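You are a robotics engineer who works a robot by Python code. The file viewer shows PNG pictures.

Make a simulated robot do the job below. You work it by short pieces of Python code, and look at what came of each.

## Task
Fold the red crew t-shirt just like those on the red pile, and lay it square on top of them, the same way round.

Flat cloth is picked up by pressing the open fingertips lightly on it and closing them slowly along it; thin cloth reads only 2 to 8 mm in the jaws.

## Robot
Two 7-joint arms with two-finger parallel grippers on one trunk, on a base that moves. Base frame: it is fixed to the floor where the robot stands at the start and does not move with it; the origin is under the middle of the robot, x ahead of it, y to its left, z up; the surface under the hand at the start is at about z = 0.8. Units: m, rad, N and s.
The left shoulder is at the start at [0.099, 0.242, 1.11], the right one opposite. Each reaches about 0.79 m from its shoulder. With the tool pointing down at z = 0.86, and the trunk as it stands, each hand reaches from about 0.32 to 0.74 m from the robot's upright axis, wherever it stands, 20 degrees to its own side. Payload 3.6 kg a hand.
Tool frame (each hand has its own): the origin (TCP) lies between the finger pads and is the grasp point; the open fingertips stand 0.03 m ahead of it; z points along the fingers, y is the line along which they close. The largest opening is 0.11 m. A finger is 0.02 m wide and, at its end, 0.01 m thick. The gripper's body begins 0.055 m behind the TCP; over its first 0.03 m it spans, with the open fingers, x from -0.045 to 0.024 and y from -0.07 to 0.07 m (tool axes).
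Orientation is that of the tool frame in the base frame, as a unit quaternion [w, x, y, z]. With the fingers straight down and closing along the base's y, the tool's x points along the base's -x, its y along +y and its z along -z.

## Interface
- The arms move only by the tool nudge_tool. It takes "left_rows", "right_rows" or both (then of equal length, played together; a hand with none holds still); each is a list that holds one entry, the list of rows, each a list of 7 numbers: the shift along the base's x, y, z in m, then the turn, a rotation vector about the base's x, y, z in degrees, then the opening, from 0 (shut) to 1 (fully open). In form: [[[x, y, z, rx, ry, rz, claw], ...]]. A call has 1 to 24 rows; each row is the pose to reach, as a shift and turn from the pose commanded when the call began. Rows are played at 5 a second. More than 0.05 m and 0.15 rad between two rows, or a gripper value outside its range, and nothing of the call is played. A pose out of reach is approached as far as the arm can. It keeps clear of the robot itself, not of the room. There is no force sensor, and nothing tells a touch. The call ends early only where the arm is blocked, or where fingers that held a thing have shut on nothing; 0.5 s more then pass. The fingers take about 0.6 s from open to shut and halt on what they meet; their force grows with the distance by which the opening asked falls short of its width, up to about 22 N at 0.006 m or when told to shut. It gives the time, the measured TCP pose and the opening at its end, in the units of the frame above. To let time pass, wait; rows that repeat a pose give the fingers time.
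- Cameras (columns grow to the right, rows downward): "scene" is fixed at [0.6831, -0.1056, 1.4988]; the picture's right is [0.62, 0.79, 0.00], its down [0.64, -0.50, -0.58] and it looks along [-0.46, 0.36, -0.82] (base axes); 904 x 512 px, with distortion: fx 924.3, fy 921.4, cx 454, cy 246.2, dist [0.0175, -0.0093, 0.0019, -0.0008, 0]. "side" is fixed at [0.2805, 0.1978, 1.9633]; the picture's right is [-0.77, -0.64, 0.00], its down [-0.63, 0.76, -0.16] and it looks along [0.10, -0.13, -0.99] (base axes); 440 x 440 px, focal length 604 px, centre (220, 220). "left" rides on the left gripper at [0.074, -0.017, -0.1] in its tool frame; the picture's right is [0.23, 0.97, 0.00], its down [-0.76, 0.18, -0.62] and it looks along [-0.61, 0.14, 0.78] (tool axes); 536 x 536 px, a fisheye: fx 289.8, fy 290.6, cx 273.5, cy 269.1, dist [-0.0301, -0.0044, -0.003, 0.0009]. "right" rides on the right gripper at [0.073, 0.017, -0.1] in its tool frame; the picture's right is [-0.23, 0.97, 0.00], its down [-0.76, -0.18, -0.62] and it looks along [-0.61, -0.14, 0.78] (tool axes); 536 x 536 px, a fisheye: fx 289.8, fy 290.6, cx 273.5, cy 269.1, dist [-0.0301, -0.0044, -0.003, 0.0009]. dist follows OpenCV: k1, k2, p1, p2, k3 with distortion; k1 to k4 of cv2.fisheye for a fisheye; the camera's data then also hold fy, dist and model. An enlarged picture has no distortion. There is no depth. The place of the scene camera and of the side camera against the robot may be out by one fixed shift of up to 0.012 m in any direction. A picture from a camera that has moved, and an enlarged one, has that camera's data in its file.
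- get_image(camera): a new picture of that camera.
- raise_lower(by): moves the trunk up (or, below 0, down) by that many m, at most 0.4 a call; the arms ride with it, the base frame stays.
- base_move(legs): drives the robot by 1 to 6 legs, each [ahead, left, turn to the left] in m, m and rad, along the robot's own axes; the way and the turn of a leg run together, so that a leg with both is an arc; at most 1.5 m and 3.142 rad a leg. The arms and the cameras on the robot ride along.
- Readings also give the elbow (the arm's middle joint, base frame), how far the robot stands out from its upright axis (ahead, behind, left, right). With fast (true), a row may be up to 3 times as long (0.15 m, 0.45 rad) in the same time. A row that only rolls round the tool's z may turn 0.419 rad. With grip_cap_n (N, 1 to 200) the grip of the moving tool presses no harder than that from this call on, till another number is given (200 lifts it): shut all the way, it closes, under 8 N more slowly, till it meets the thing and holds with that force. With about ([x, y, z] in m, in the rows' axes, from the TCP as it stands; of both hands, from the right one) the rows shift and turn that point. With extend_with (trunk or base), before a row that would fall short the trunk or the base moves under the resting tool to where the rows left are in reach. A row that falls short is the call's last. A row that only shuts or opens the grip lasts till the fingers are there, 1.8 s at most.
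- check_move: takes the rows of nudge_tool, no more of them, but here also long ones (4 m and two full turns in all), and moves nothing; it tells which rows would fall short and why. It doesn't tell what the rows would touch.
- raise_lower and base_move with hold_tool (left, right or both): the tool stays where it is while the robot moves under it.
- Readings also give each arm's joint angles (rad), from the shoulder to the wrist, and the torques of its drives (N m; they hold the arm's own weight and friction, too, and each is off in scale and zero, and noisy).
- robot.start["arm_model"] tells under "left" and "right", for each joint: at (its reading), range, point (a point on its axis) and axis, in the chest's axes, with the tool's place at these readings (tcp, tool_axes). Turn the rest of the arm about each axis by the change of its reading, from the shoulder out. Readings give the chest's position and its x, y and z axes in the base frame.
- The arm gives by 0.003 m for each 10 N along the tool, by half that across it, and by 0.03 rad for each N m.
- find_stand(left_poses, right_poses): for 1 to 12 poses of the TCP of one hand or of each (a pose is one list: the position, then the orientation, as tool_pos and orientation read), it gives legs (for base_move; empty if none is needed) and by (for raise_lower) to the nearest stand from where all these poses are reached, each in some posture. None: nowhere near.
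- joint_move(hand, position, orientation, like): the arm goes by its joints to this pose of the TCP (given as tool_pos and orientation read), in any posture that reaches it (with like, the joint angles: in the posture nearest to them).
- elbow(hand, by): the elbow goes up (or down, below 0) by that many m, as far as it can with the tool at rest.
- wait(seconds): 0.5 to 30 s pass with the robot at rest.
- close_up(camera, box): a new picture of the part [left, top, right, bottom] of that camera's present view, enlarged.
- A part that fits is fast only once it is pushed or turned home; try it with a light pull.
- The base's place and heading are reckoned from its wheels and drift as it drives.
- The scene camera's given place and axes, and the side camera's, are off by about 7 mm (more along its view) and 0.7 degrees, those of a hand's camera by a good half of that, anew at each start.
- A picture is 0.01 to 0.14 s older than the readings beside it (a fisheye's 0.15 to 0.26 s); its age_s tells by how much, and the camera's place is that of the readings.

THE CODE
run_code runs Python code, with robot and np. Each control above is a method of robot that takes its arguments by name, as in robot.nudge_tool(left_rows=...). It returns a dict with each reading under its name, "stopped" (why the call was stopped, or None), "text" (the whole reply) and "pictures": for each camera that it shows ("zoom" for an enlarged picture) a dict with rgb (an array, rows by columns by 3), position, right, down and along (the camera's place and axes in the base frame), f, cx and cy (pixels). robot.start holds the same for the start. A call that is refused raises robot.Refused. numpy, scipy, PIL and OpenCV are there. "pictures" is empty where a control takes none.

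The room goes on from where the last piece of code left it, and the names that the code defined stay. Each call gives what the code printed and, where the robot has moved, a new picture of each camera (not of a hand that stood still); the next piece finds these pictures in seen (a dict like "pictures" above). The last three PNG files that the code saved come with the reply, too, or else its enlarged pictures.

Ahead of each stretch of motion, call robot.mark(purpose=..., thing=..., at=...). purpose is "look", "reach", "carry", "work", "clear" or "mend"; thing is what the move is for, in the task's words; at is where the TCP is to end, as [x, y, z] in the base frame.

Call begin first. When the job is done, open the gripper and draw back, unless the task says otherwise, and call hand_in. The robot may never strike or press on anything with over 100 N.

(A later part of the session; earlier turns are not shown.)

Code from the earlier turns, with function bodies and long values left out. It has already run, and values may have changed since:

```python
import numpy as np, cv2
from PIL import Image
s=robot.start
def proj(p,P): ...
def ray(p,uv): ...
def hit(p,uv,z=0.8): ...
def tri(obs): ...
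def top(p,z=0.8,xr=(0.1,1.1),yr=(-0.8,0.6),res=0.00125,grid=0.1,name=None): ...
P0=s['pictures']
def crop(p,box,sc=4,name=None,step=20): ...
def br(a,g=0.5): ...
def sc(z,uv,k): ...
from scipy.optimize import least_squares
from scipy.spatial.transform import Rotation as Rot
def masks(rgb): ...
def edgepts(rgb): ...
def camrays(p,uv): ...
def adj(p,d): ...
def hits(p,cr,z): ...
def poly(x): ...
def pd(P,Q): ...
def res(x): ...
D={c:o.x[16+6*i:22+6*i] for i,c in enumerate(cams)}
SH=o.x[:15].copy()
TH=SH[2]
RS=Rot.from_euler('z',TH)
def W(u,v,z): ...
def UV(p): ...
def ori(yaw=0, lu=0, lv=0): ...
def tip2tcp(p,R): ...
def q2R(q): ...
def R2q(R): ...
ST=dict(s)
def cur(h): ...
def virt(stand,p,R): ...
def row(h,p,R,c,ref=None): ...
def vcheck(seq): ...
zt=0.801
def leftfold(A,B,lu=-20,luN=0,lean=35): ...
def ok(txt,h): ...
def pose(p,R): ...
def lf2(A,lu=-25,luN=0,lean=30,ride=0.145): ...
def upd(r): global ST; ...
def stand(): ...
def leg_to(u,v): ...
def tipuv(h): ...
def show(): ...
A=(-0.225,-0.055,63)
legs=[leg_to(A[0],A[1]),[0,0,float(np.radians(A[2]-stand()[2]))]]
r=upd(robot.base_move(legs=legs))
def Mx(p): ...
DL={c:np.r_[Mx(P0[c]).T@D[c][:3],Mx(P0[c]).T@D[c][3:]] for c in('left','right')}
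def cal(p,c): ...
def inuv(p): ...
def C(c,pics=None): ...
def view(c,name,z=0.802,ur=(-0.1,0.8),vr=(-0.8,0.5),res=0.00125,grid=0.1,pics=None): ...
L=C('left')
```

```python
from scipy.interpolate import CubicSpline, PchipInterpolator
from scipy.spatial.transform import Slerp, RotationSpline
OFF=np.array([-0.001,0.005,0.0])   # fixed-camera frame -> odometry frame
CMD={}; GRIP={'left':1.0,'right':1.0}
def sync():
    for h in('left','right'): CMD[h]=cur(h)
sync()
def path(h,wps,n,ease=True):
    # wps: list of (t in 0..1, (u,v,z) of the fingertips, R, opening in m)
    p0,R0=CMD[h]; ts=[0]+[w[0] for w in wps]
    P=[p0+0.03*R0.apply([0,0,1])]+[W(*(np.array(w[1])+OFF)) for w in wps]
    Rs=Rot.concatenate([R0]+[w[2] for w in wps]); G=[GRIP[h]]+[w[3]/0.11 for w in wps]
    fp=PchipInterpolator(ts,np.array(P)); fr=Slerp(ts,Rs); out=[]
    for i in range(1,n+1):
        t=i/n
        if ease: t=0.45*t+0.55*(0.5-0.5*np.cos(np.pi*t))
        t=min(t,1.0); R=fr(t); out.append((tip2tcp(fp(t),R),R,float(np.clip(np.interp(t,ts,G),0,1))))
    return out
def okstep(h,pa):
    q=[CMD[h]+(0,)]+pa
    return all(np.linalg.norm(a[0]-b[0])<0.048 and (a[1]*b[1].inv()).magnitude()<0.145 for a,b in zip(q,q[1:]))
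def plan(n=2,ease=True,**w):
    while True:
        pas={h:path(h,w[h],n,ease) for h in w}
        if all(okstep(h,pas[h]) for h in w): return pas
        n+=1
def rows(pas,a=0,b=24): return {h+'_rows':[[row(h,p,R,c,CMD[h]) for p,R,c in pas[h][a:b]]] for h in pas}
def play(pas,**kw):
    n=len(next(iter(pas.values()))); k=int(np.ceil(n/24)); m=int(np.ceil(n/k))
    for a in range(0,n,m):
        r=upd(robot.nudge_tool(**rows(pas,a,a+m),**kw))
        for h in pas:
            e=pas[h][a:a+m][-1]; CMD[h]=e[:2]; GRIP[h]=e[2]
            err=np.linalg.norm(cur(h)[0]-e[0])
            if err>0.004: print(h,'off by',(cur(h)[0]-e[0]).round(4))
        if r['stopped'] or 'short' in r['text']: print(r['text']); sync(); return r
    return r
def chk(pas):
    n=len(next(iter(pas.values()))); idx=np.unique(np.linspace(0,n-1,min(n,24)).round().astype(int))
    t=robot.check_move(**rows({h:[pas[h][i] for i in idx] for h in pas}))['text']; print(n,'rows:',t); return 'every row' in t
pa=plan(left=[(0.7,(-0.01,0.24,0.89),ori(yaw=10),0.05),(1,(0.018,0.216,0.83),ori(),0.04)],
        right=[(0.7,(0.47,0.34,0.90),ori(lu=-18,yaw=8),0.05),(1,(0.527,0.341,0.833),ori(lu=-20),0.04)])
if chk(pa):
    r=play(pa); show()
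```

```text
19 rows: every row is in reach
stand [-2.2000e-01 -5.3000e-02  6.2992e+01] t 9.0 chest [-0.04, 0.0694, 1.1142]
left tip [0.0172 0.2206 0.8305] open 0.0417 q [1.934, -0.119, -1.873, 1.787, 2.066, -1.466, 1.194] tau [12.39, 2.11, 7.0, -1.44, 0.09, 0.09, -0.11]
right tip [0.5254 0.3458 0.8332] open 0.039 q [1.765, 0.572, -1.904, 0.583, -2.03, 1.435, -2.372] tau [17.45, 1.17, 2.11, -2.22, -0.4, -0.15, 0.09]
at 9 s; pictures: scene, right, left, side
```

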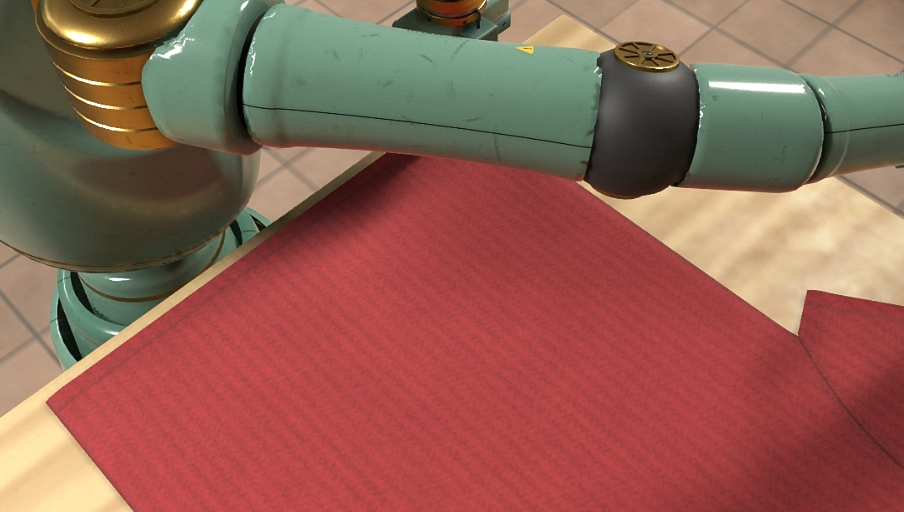

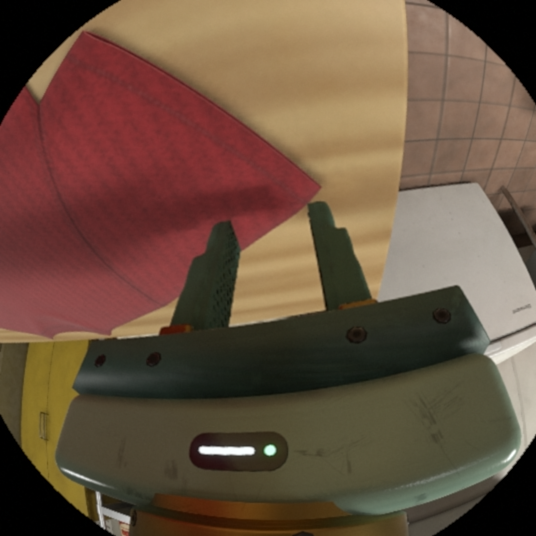

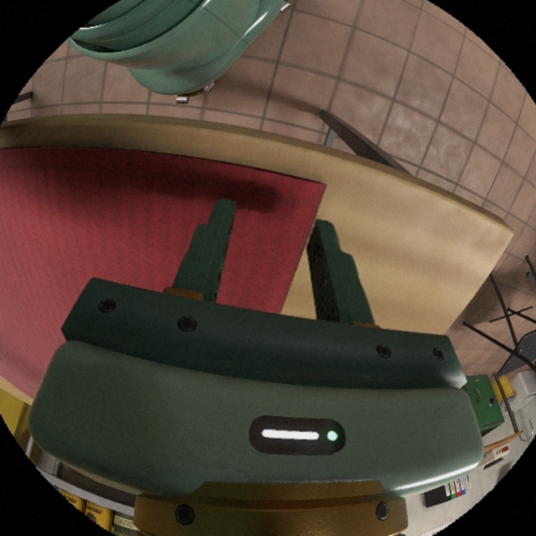

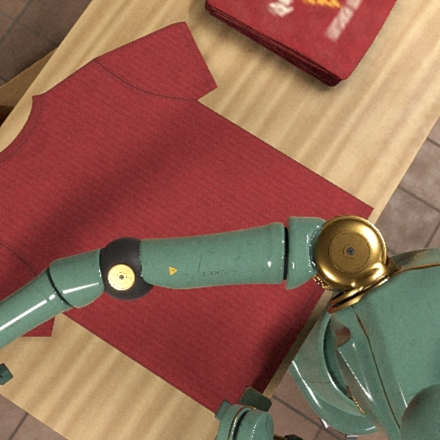

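```python
def fitcam(c,box=None):
    p=C(c); e=edgepts(seen[c]['rgb'])[::2]; cr=camrays(p,e); S=SH.copy(); S[:3]=0; P=poly(S)
    H=hits(p,cr,0.802)[:,:2]; k=(abs(pd(P+OFF[:2],H))<0.012)&(np.linalg.norm(H-p['position'][:2],axis=1)<0.3); cr=cr[k]
    f=lambda x: pd(P+x[:2],hits(p,cr,x[2])[:,:2])
    o=least_squares(f,[0,0,0.802],loss='soft_l1',f_scale=0.001); print(c,k.sum(),o.x.round(4),np.median(abs(f(o.x))))
fitcam('right');fitcam('left')
print('R corners',[hit(C('right'),uv,0.802).round(4) for uv in[(321,187),(85,31),(40,102)]])
print('L corners',[hit(C('left'),uv,0.802).round(4) for uv in[(326,184),(514,233)]])
def fingers(h):
    p,R=cur(h); g=ST[h+'_opening']/2; out=[]
    for sgn in(-1,1):
        out.append(np.array([UV(p+R.apply([x,sgn*y,0.03])) for x,y in[(0.01,g),(0.01,g+0.01),(-0.01,g+0.01),(-0.01,g)]]))
    return out
def overlay(h,name,z=0.802):
    a=cv2.resize(seen[h]['rgb'],None,fx=2,fy=2,interpolation=cv2.INTER_CUBIC); a=br(a,0.7); p=C(h)
    for f in fingers(h):
        cv2.polylines(a,[(proj(p,f)*2+.5).round().astype(np.int32)],True,(255,255,0)); f=f.copy(); f[:,2]=z
        cv2.polylines(a,[(proj(p,f)*2+.5).round().astype(np.int32)],True,(0,255,255))
    a=a[150:750,250:850]
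    if name: Image.fromarray(a).save(name)
    return a
Image.fromarray(np.hstack([overlay('left',None),overlay('right',None)])).save('a.png')
```

```text
right 293 [3.800e-03 5.000e-04 8.028e-01] 5.6690718693359925e-05
left 70 [-0.0528 -0.0431  0.9603] 3.145625426803633e-11
R corners [array([0.5309, 0.3778, 0.802 ]), array([0.3976, 0.2947, 0.802 ]), array([0.4155, 0.2512, 0.802 ])]
L corners [array([4.000e-04, 2.489e-01, 8.020e-01]), array([-0.0163,  0.4255,  0.802 ])]
at 9 s; pictures: a.png
```

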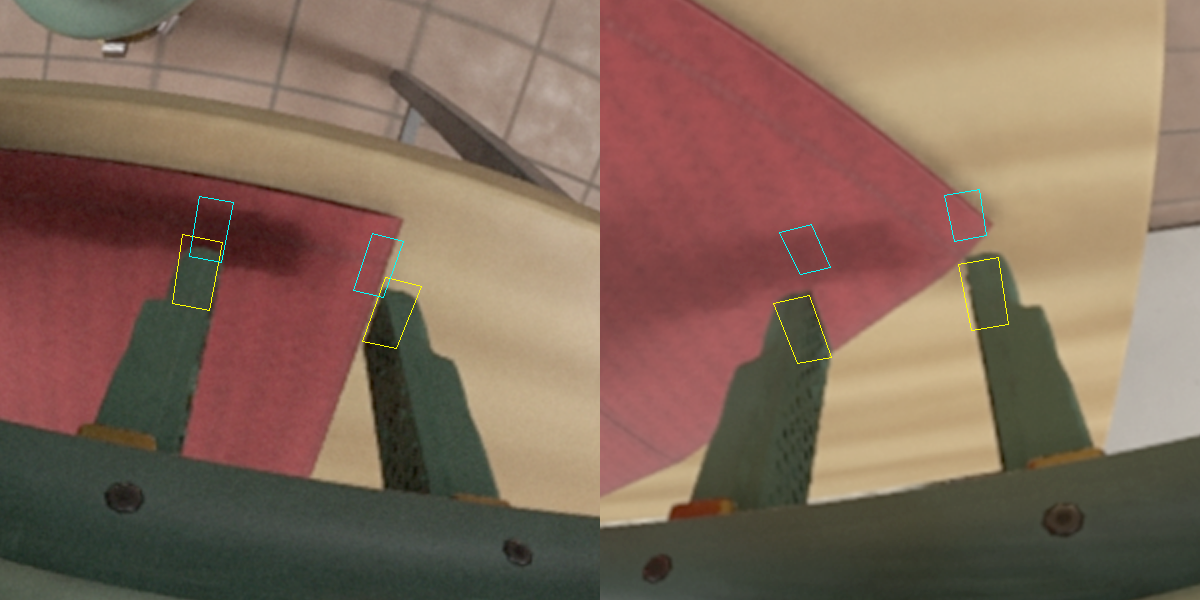

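```python
AM=s['arm_model']
def fk(h,q):
    m=AM[h]; R=np.eye(3); t=np.zeros(3); pts=[];axs=[]
    for i in range(7):
        a=np.array(m['axis'][i]); a/=np.linalg.norm(a); p=np.array(m['point'][i]); pts.append(R@p+t); axs.append(R@a)
        Ri=Rot.from_rotvec(a*(q[i]-m['at'][i])).as_matrix(); t=R@(p-Ri@p)+t; R=R@Ri
    return R@np.array(m['tcp'])+t,R@np.array(m['tool_axes']).T,np.array(pts),np.array(axs)
def force(h,ref):
    p,R,pts,axs=fk(h,ST[h+'_joint angles']); p=p+0.03*R[:,2]; Cx=np.array(ST['chest axes']).T
    J=np.cross(axs,p-pts); d=np.array(ST[h+'_joint torques'])-np.array(ref[h+'_joint torques'])
    w=1/np.array([.4,.4,.3,.25,.08,.08,.08])
    F=-np.linalg.lstsq(J*w[:,None],d*w,rcond=None)[0]; return RS.inv().apply(Cx@F).round(1)
REF=dict(ST); OFF=np.array([0.001,0.002,0])
pa=plan(n=4,left=[(1,(0.015,0.214,0.801),ori(),0.04)],right=[(1,(0.527,0.336,0.8045),ori(lu=-20),0.04)])
r=play(pa); show(); print([force(h,REF) for h in('left','right')])
```

```text
stand [-2.2000e-01 -5.3000e-02  6.2992e+01] t 10.4 chest [-0.0407, 0.0688, 1.1144]
left tip [0.0159 0.2152 0.8045] open 0.0389 q [1.878, -0.136, -1.913, 1.773, 1.998, -1.431, 1.201] tau [10.01, 1.46, 4.4, -1.06, -0.01, 0.03, -0.11]
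right tip [0.5273 0.3377 0.8075] open 0.0389 q [1.714, 0.588, -1.892, 0.59, -2.025, 1.375, -2.34] tau [14.66, 1.19, 1.88, -1.4, -0.04, 0.18, 0.09]
[array([-0.1, -0.1,  9.2]), array([0.7, 0.3, 4.3])]
at 11 s; pictures: scene, right, left, side
```

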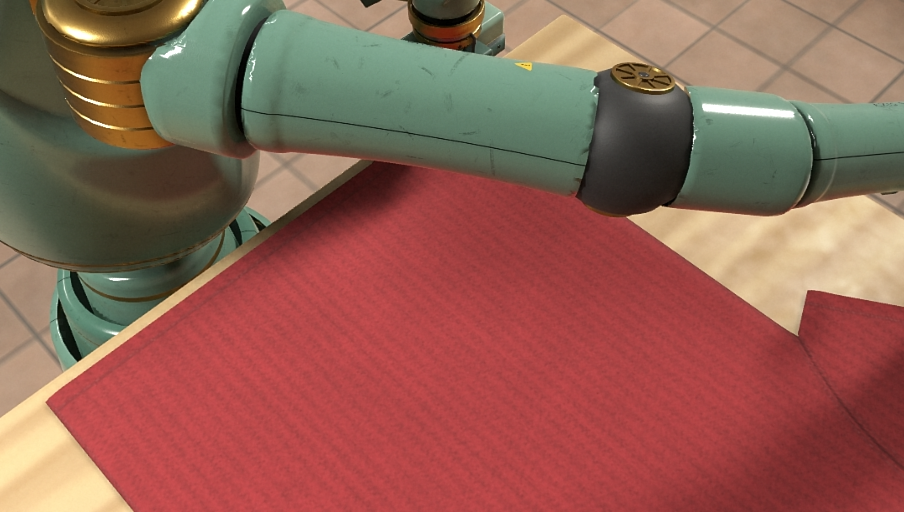

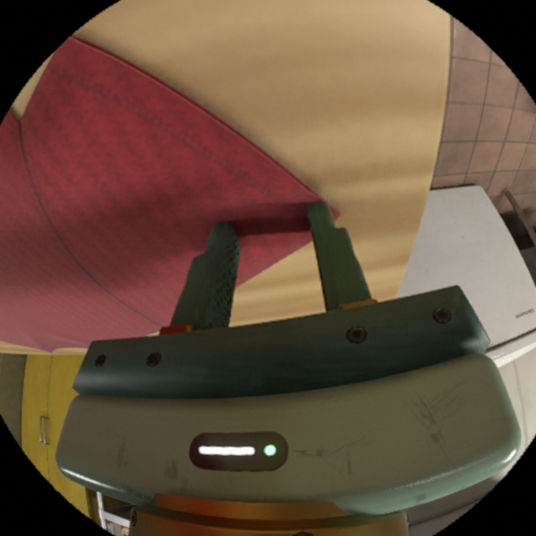

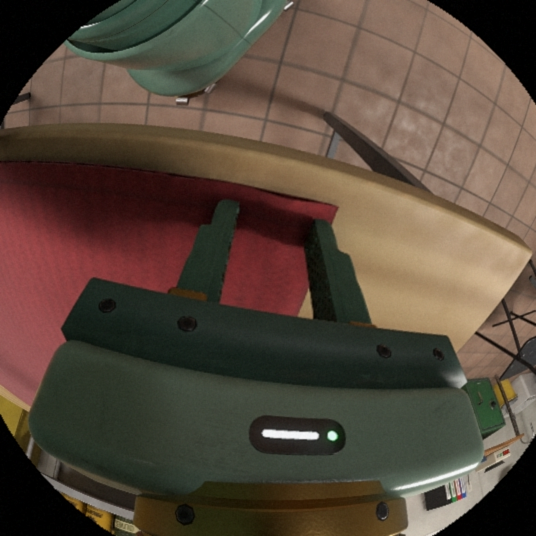

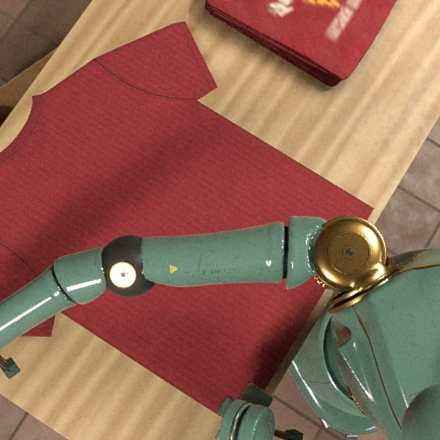

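```python
def pinch(spec,g0,steps=None):
    # spec: hand -> (du,dv,dz) total TCP shift while closing
    gs=steps or list(np.linspace(g0,0.012,int(round((g0-0.012)/0.0055))+1)[1:])+[0.006,0,0]
    pas={}
    for h,d in spec.items():
        p0,R0=CMD[h]; pas[h]=[(p0+RS.apply(np.array(d))*min(1,(g0-g)/(g0-0.004)),R0,float(g/0.11)) for g in gs]
    return play(pas)
robot.mark(purpose='reach',thing='left hem corner and left sleeve of the red t-shirt',at=[float(a) for a in CMD['left'][0]])
r=pinch({'left':(0,-0.017,0.001),'right':(0,-0.017,0)},0.04); show(); print([force(h,REF) for h in('left','right')])
def zooms(name='a.png',box=[170,130,390,350],hs=('left','right')):
    Image.fromarray(np.hstack([br(robot.close_up(camera=h,box=box)['pictures']['zoom']['rgb'],0.65) for h in hs])).save(name)
zooms()
```

```text
stand [-2.2000e-01 -5.3000e-02  6.2992e+01] t 12.4 chest [-0.0405, 0.0692, 1.1142]
left tip [0.0156 0.199  0.8045] open 0.0058 q [1.885, -0.169, -1.913, 1.791, 1.99, -1.424, 1.25] tau [10.32, 0.8, 5.75, -0.38, 0.34, 0.32, -0.08]
right tip [0.5275 0.3214 0.8072] open 0.0043 q [1.742, 0.684, -1.908, 0.756, -2.058, 1.37, -2.262] tau [14.32, 1.58, 2.26, -1.84, -0.24, 0.05, 0.08]
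[array([0.5, 1.8, 5.6]), array([-0.3,  0.2,  4.4])]
at 12 s; pictures: scene, right, left, side, a.png
```

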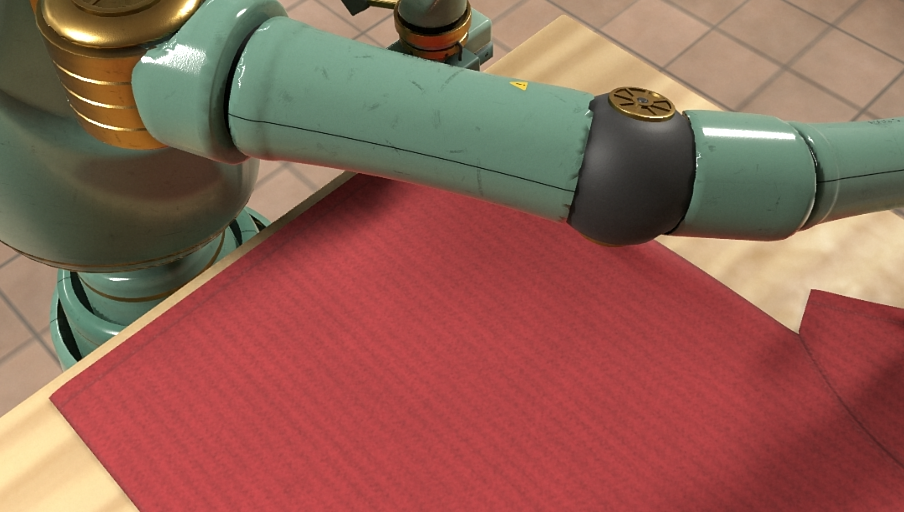

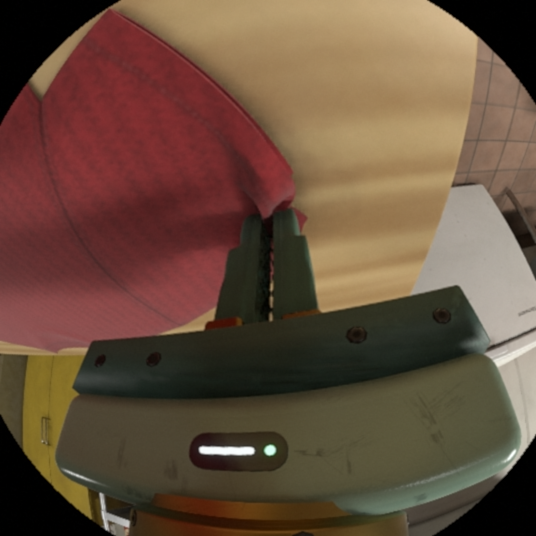

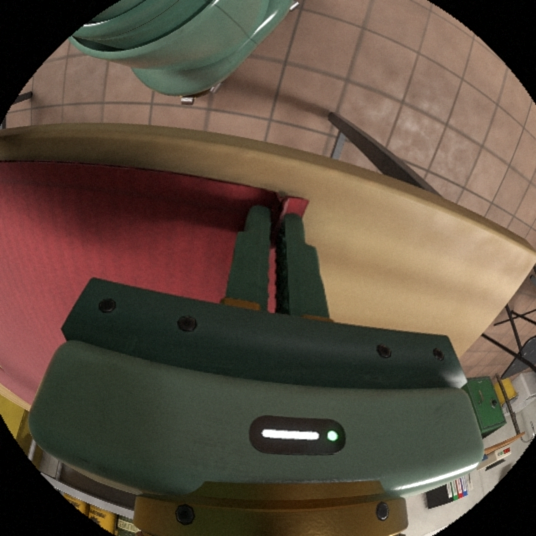

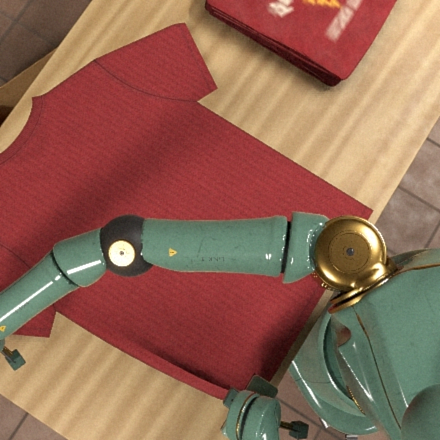

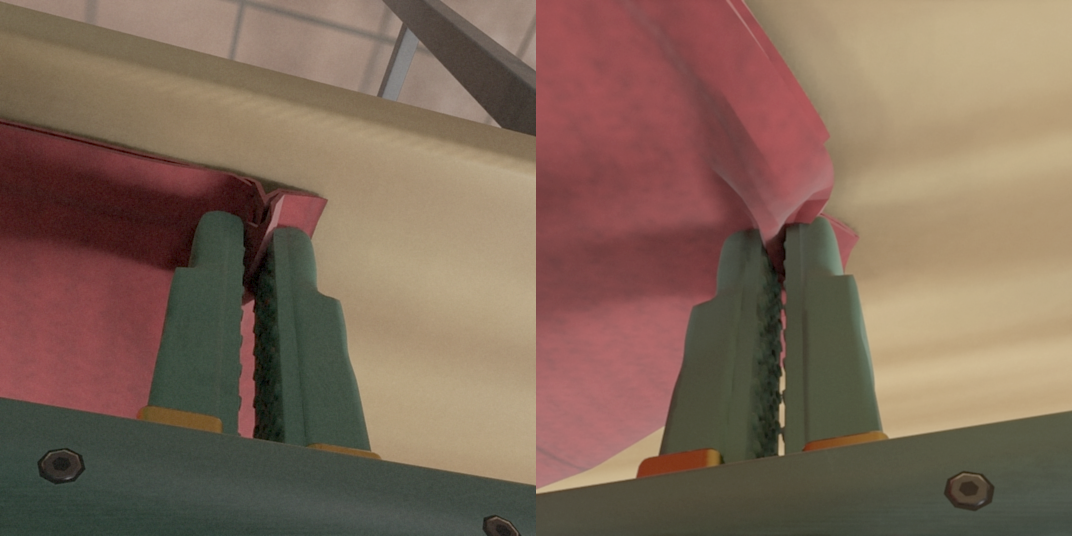

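```python
view('right','b.png',z=0.854,ur=(0.1,0.62),vr=(-0.8,-0.35),res=0.0006,grid=0.05,pics=P0)
robot.mark(purpose='work',thing='left side of the red t-shirt, folded in',at=[float(a) for a in W(0.015,0.084,0.845)])
pa=plan(n=8,left=[(1,(0.015,0.188,0.828),ori(lv=-10),0)],
        right=[(0.5,(0.527,0.283,0.895),ori(lu=-20,lv=-6),0),(1,(0.527,0.19,0.957),ori(lu=-18,lv=-15),0)])
if chk(pa):
    r=play(pa); show()
```

```text
8 rows: every row is in reach
stand [-2.2000e-01 -5.3000e-02  6.2992e+01] t 14.5 chest [-0.0401, 0.0693, 1.1142]
left tip [0.0157 0.1898 0.8287] open 0.0054 q [2.033, -0.3, -1.918, 1.824, 2.032, -1.499, 1.429] tau [10.94, 2.96, 6.31, -1.86, 0.0, -0.04, -0.08]
right tip [0.5271 0.1918 0.9577] open 0.0042 q [2.18, 1.356, -1.881, 1.534, -2.187, 1.559, -2.267] tau [9.0, -4.84, 6.38, -1.36, -0.27, -0.26, 0.02]
at 15 s; pictures: scene, right, left, side, b.png
```

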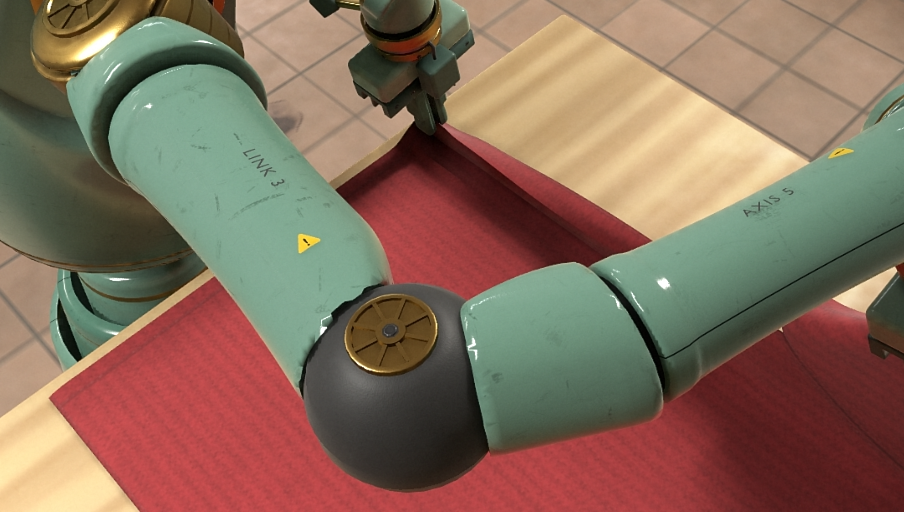

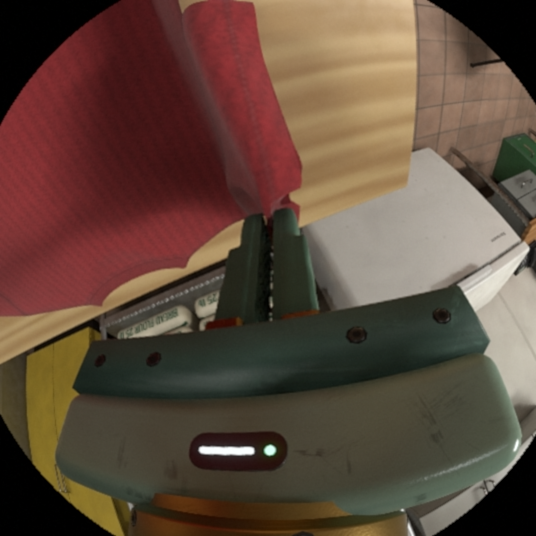

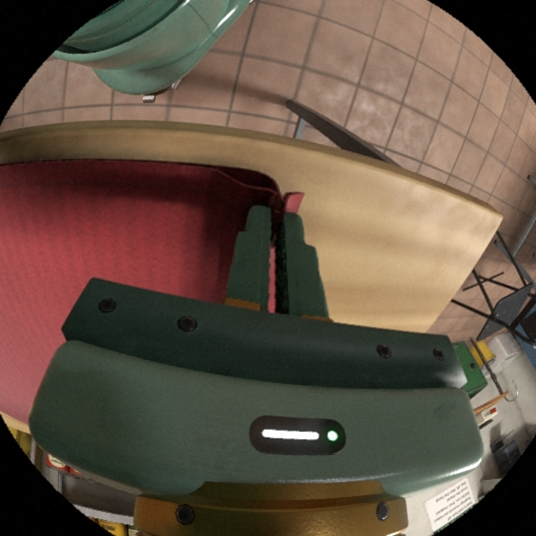

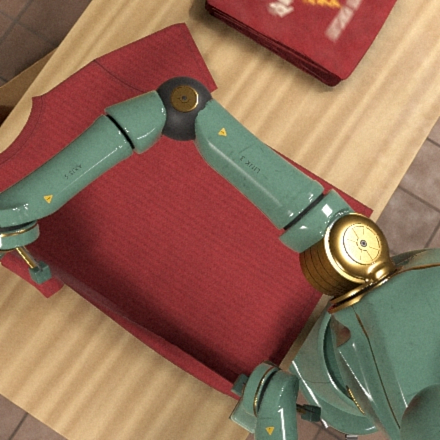

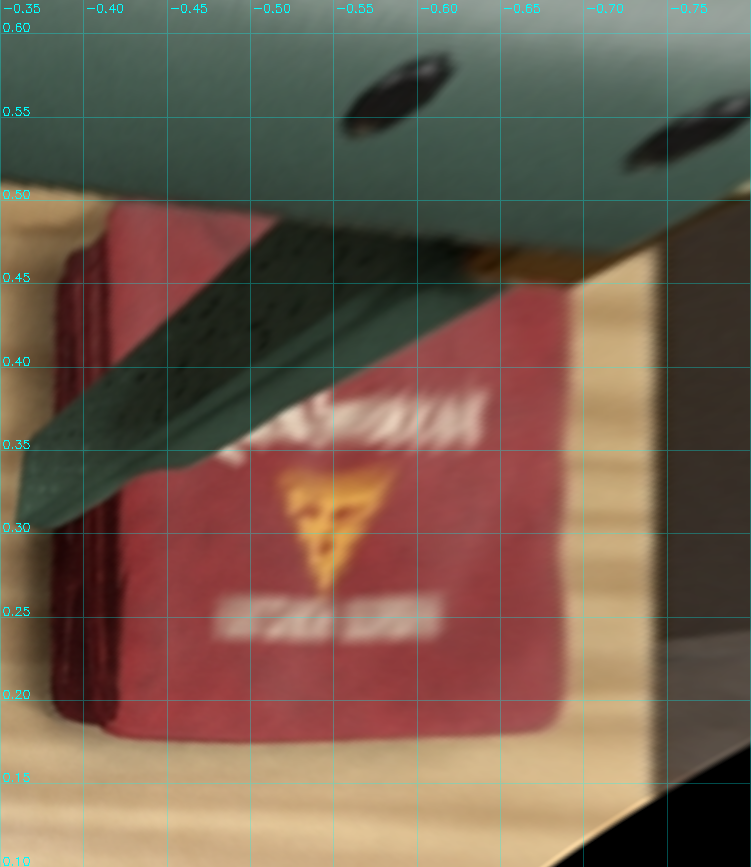

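```python
Image.fromarray(br(robot.close_up(camera='scene',box=[360,60,760,290])['pictures']['zoom']['rgb'],0.7)).save('a.png')
Image.fromarray(br(robot.close_up(camera='side',box=[0,190,250,440])['pictures']['zoom']['rgb'],0.7)).resize((880,880),Image.BICUBIC).save('b.png')
zooms('c.png',box=[130,0,430,300])
```

```text
at 15 s; pictures: a.png, b.png, c.png
```

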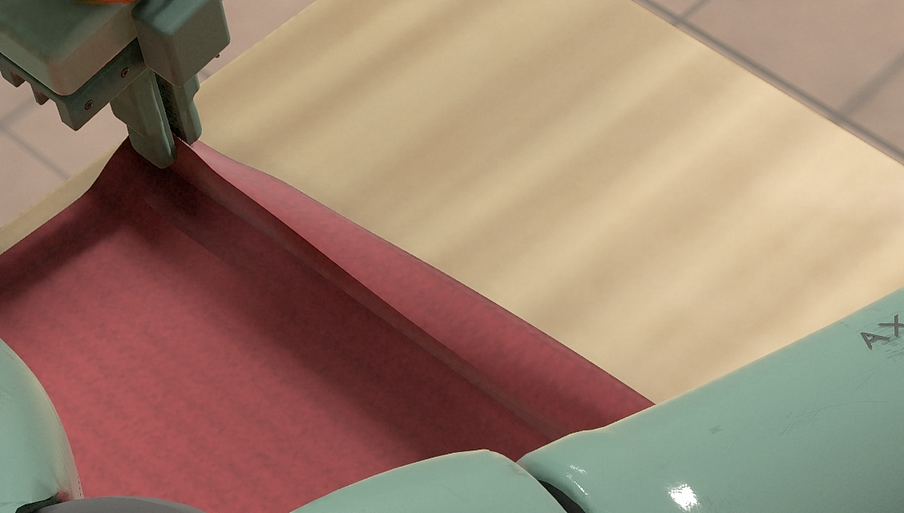

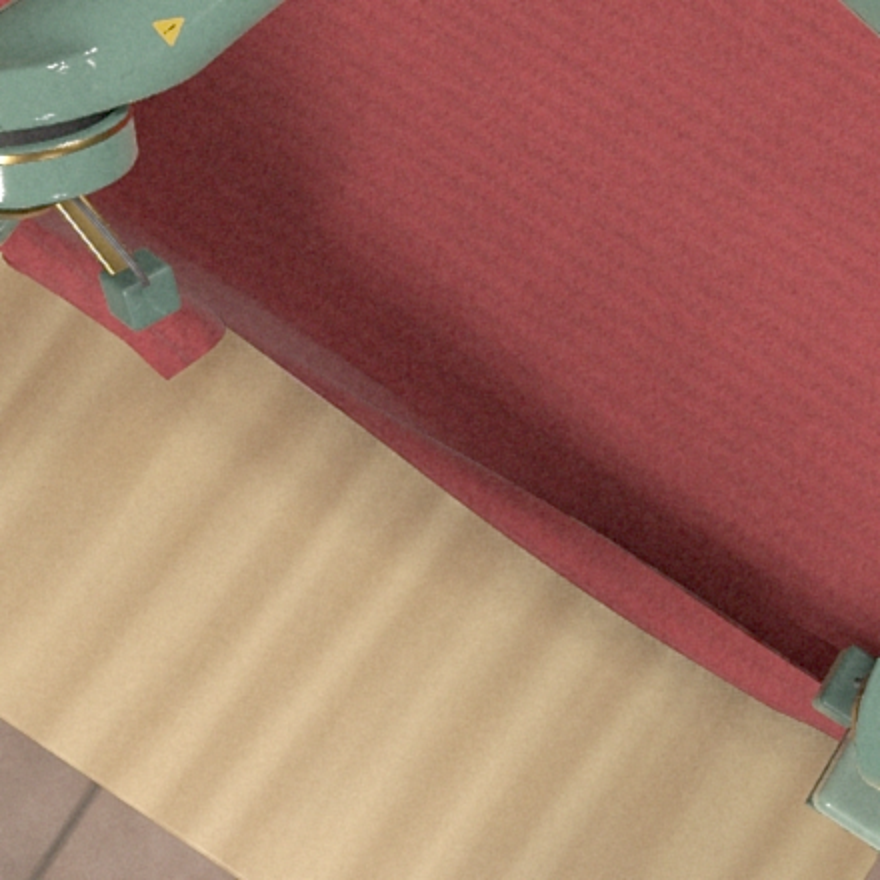

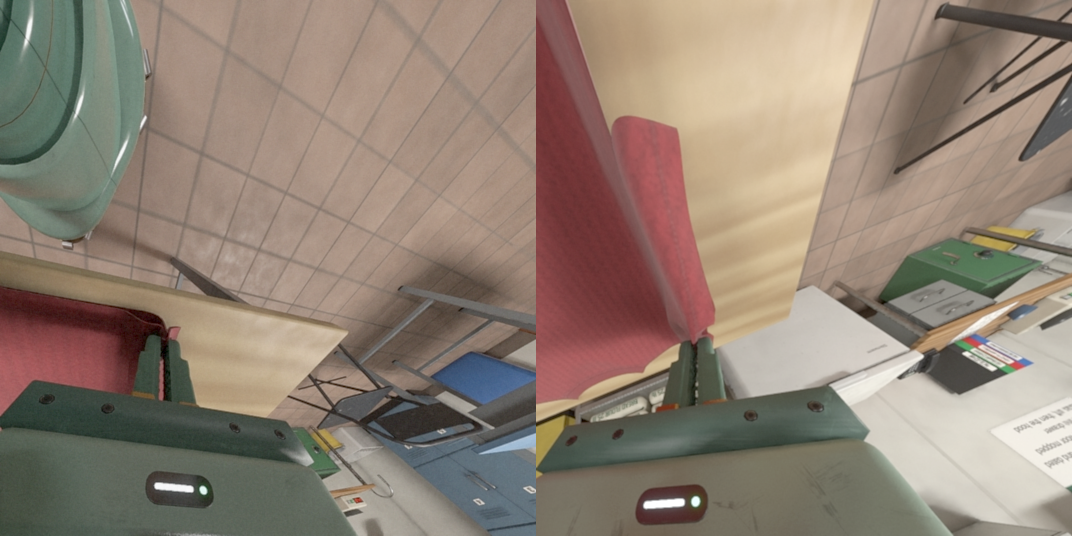

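```python
def drive(legs,**kw):
    r=upd(robot.base_move(legs=legs,**kw)); sync(); return r
st=stand(); r=drive([leg_to(st[0],st[1]-0.10)]); show()
pa=plan(n=8,left=[(0.5,(0.015,0.089,0.826),ori(lv=-25),0),(1,(0.015,0.084,0.819),ori(lv=-38),0)],
        right=[(0.5,(0.527,0.0,0.905),ori(lu=-14,lv=-30),0),(1,(0.525,-0.038,0.826),ori(lu=-10,lv=-42),0)])
if chk(pa):
    r=play(pa); show()
```

```text
stand [-0.221 -0.154 63.164] t 17.0 chest [-0.0289, -0.0307, 1.1141]
left tip [0.0145 0.0892 0.8284] open 0.0054 q [2.032, -0.3, -1.918, 1.824, 2.032, -1.497, 1.428] tau [10.33, 2.93, 6.52, -1.66, 0.0, -0.04, -0.11]
right tip [0.5267 0.0918 0.9572] open 0.0042 q [2.178, 1.354, -1.88, 1.529, -2.183, 1.557, -2.269] tau [9.14, -4.57, 6.41, -0.83, -0.29, -0.29, 0.06]
8 rows: left hand would fall short: row 5, 6, 7, 8 (row 5: the arm would meet the robot's body; short by 0.005 m and 0.122 rad; the last pose is in reach with the trunk moved by 0.05 m; with extend_with the robot looks for a place from which the rows are in reach)
at 17 s; pictures: scene, right, left, side
```

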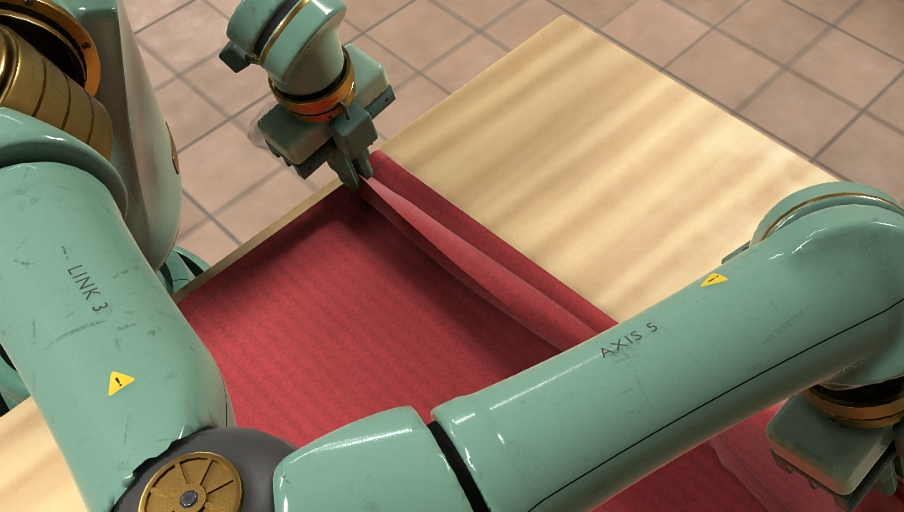

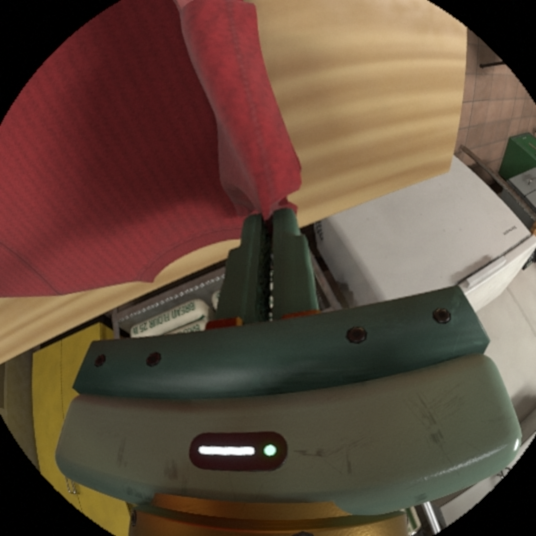

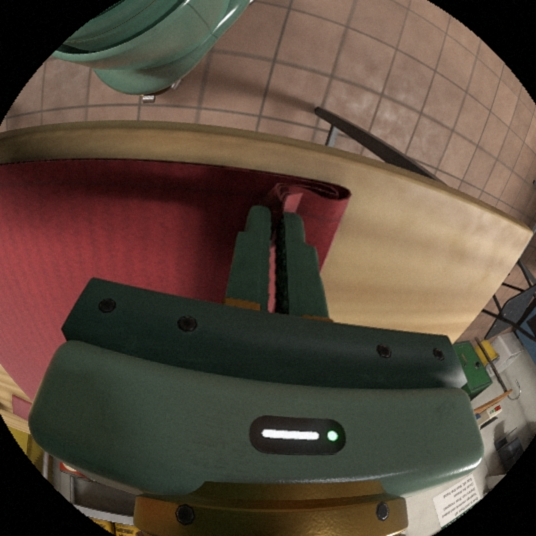

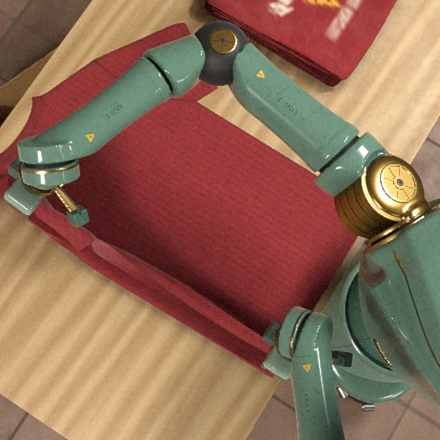

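```python
view('side','a.png',z=0.806,vr=(-0.45,0.45),res=0.001,grid=0.05)
view('left','b.png',z=0.806,ur=(-0.05,0.2),vr=(-0.05,0.25),res=0.0004,grid=0.05)
for lu,lv,yw in[(0,-24,0),(8,-30,0),(10,-36,0),(15,-40,0),(0,-32,15),(0,-32,-15),(10,-38,15),(10,-38,-15)]:
    print(lu,lv,yw,end=' ');chk(plan(n=6,left=[(1,(0.015,0.084,0.819),ori(lv=lv,lu=lu,yaw=yw),0)]))
```

```text
0 -24 0 6 rows: left hand would fall short: row 6 (row 6: the arm would meet the robot's body; short by 0.004 m and 0.052 rad; the last pose is in reach with the trunk moved by 0.05 m; with extend_with the robot looks for a place from which the rows are in reach)
8 -30 0 6 rows: left hand would fall short: row 6 (row 6: joint 2 at its end (1 is at the shoulder); short by 0.003 m and 0.052 rad; the last pose is in reach with the trunk moved by 0.05 m; with extend_with the robot looks for a place from which the rows are in reach)
10 -36 0 6 rows: left hand would fall short: row 5, 6 (row 5: joint 2, 6 at its end (1 is at the shoulder); short by 0.005 m and 0.087 rad; no clear posture reaches the last pose from here; it does with the base -0.1 m ahead and 0.0 to the left; it does with the tool turned by [-0.244, -0.052, 0.035] rad about the base axes; with extend_with the robot looks for a place from which the rows are in reach)
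15 -40 0 6 rows: left hand would fall short: row 4, 5, 6 (row 4: joint 2 at its end (1 is at the shoulder); short by 0.004 m and 0.105 rad; no clear posture reaches the last pose from here; it does with the base -0.071 m ahead and -0.071 to the left; it does with the tool turned by [-0.489, -0.14, 0.105] rad about the base axes; with extend_with the robot looks for a place from which the rows are in reach)
0 -32 15 6 rows: left hand would fall short: row 3, 4, 5, 6 (row 3: the arm would meet the robot's body; short by 0.003 m and 0.07 rad; the last pose is in reach with the trunk moved by 0.05 m; with extend_with the robot looks for a place from which the rows are in reach)
0 -32 -15 6 rows: left hand would fall short: row 5, 6 (row 5: the arm would meet the robot's body; short by 0.002 m and 0.052 rad; the last pose is in reach with the trunk moved by 0.05 m; with extend_with the robot looks for a place from which the rows are in reach)
10 -38 15 6 rows: left hand would fall short: row 4, 5, 6 (row 4: the arm would meet the robot's body; short by 0.004 m and 0.105 rad; no clear posture reaches the last pose from here; it does with the base -0.071 m ahead and -0.071 to the left; it does with the tool turned by [-0.244, -0.105, 0.0] rad about the base axes; with extend_with the robot looks for a place from which the rows are in reach)
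10 -38 -15 6 rows: left hand would fall short: row 5, 6 (row 5: joint 2, 6 at its end (1 is at the shoulder); short by 0.006 m and 0.14 rad; no clear posture reaches the last pose from here; it does with the base -0.071 m ahead and -0.071 to the left; it does with the tool turned by [-0.209, -0.157, -0.052] rad about the base axes; with extend_with the robot looks for a place from which the rows are in reach)
at 17 s; pictures: scene, side, a.png, b.png
```

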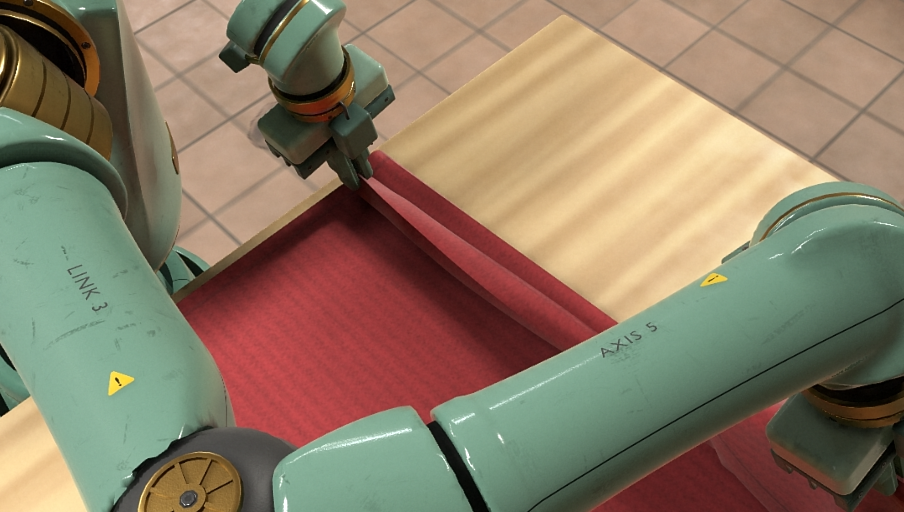

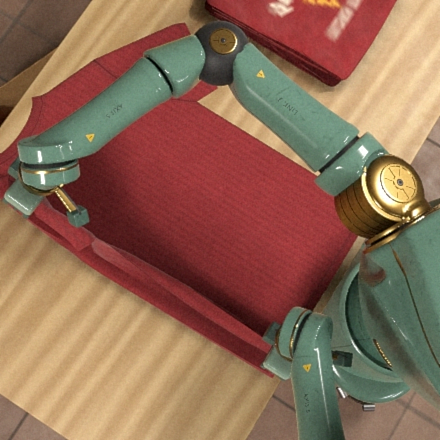

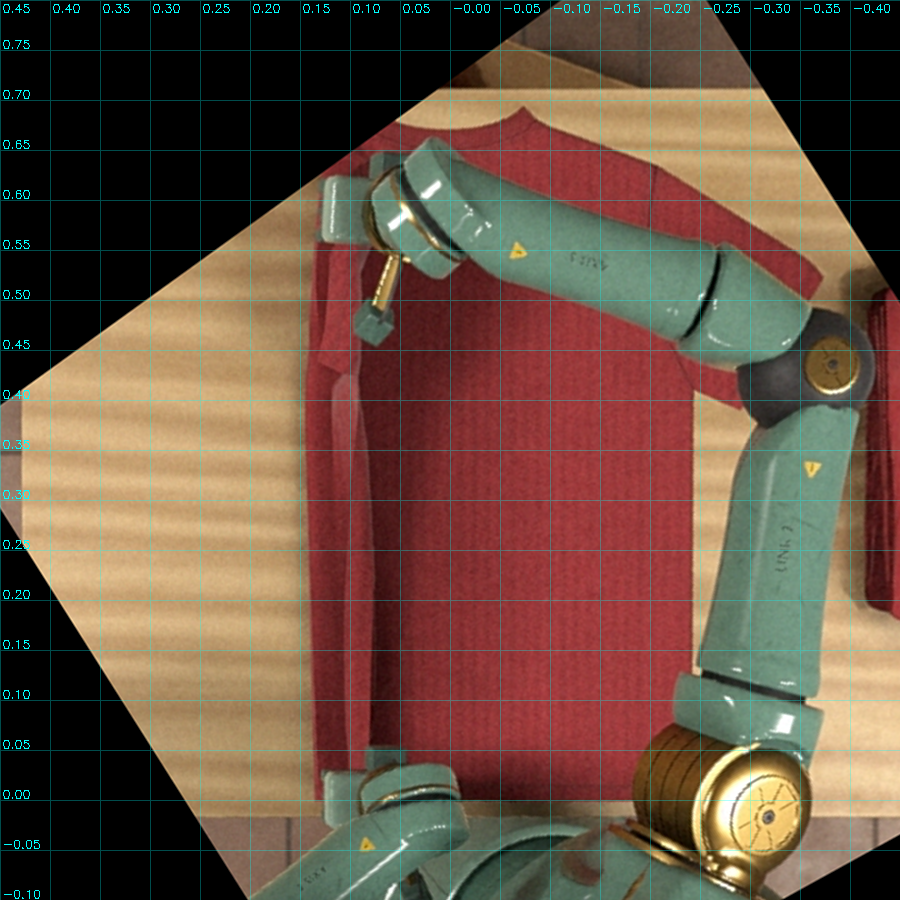

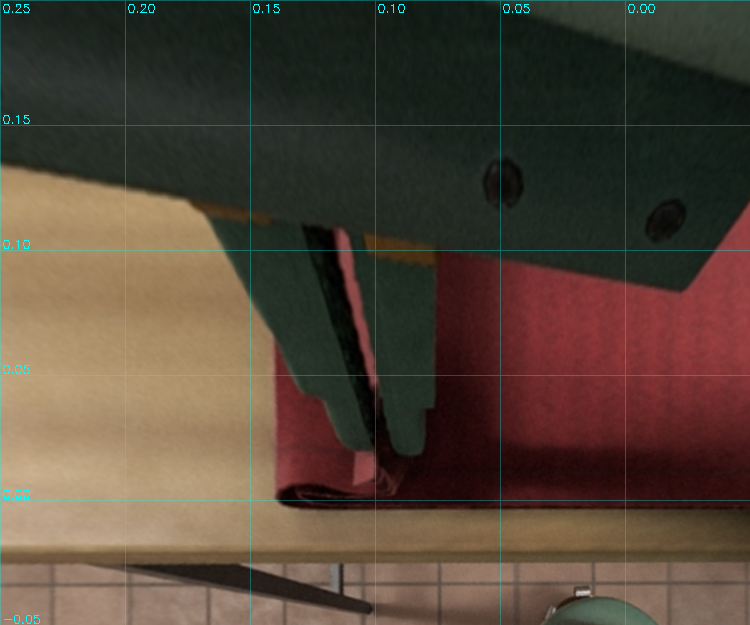

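```python
pa=plan(n=8,left=[(1,(0.015,0.088,0.819),ori(lv=-26,lu=7),0)],
        right=[(0.5,(0.527,0.005,0.905),ori(lu=-14,lv=-30),0),(1,(0.525,-0.035,0.826),ori(lu=-10,lv=-42),0)])
if chk(pa):
    r=play(pa); show()
    view('side','a.png',z=0.806,vr=(-0.45,0.45),res=0.001,grid=0.05,pics={'side':robot.get_image(camera='side')['pictures']['side']})
```

```text
8 rows: every row is in reach
stand [-0.221 -0.154 63.164] t 19.4 chest [-0.0293, -0.0314, 1.1148]
left tip [0.0168 0.0897 0.8191] open 0.0053 q [1.597, -0.41, -1.772, 1.646, 2.189, -2.457, 1.948] tau [9.95, -2.15, 6.58, 0.08, -0.1, -0.09, -0.12]
right tip [ 0.5267 -0.0333  0.8258] open 0.004 q [2.258, 1.897, -2.255, 1.564, -1.426, 0.815, -2.731] tau [2.49, -6.55, 6.41, 0.33, 0.29, -0.44, 0.08]
at 20 s; pictures: scene, right, left, side, a.png
```

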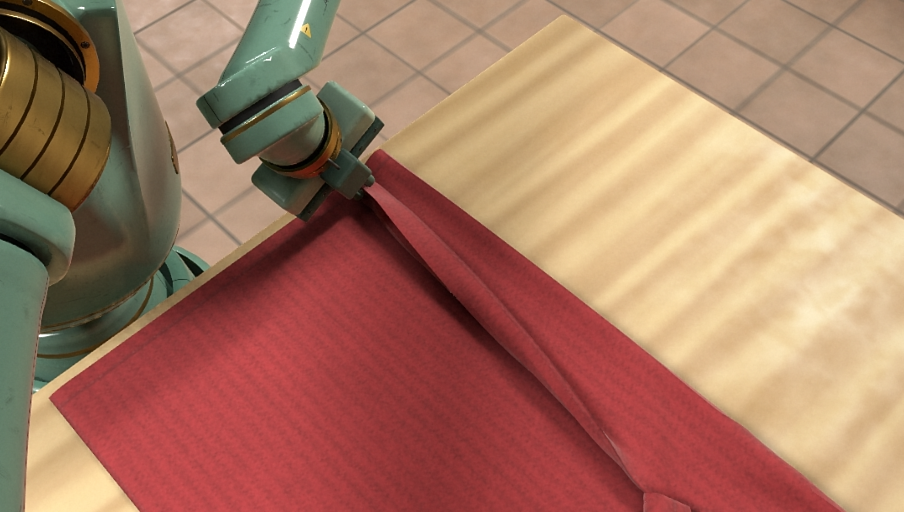

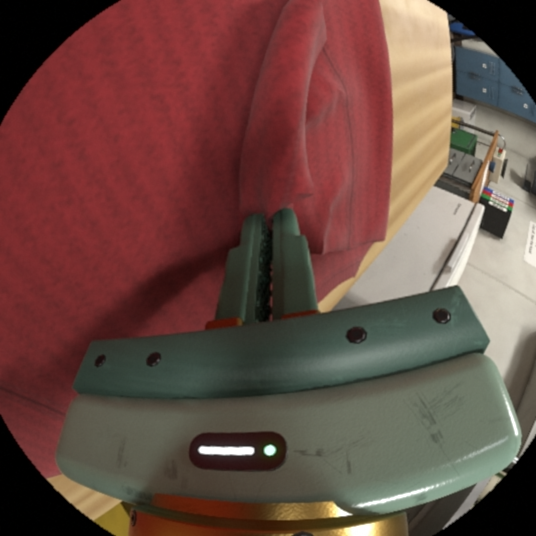

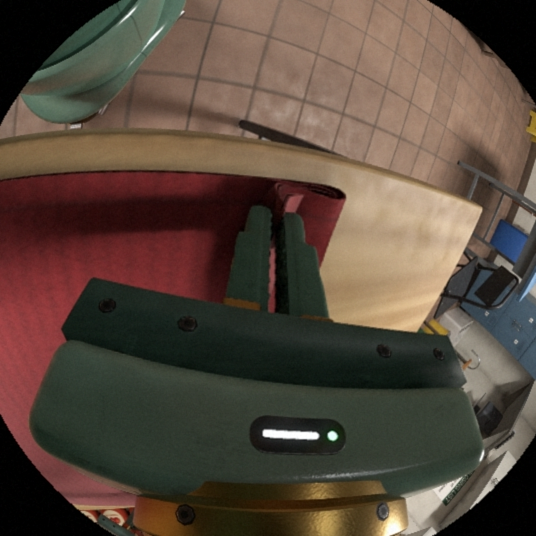

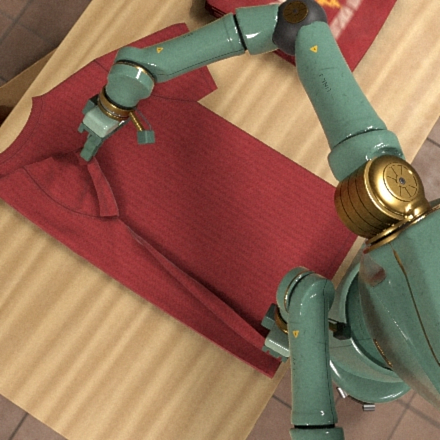

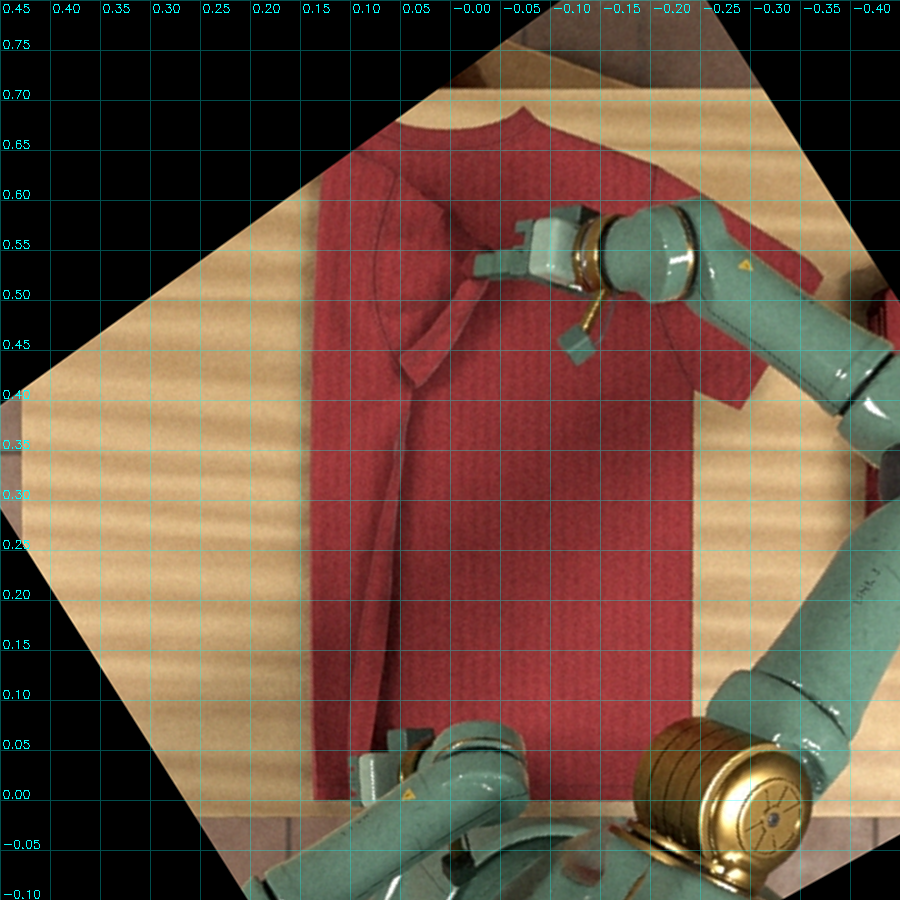

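```python
robot.mark(purpose='clear',thing='left side of the red t-shirt',at=[float(a) for a in W(0.03,0.03,0.91)])
pa=plan(n=11,ease=False,left=[(0.25,(0.015,0.086,0.820),ori(lv=-25,lu=7),0.024),(0.7,(0.018,0.04,0.822),ori(lv=-6,lu=10),0.03),(1,(0.03,0.03,0.88),ori(lv=0,lu=10),0.035)],
        right=[(0.25,(0.525,-0.037,0.827),ori(lu=-10,lv=-42),0.024),(0.7,(0.52,-0.095,0.832),ori(lu=-10,lv=-36),0.03),(1,(0.50,-0.12,0.90),ori(lu=-10,lv=-22),0.035)])
def sv(name='a.png',z=0.806,vr=(-0.45,0.45),ur=(-0.1,0.8),res=0.001):
    return view('side',name,z=z,vr=vr,ur=ur,res=res,grid=0.05,pics={'side':robot.get_image(camera='side')['pictures']['side']})
if chk(pa):
    r=play(pa); show(); sv()
```

```text
11 rows: every row is in reach
stand [-0.221 -0.154 63.164] t 22.8 chest [-0.0293, -0.0313, 1.1148]
left tip [0.031  0.0316 0.8807] open 0.0352 q [1.569, -0.386, -1.473, 1.58, 2.396, -2.384, 1.763] tau [10.42, -2.13, 6.76, 0.69, 0.18, 0.13, -0.11]
right tip [ 0.5014 -0.1185  0.9   ] open 0.036 q [1.887, 2.004, -1.651, 1.766, -1.894, 1.395, -2.658] tau [0.3, -0.86, 6.33, 0.03, 0.06, -0.36, 0.1]
at 23 s; pictures: scene, right, left, side, a.png
```

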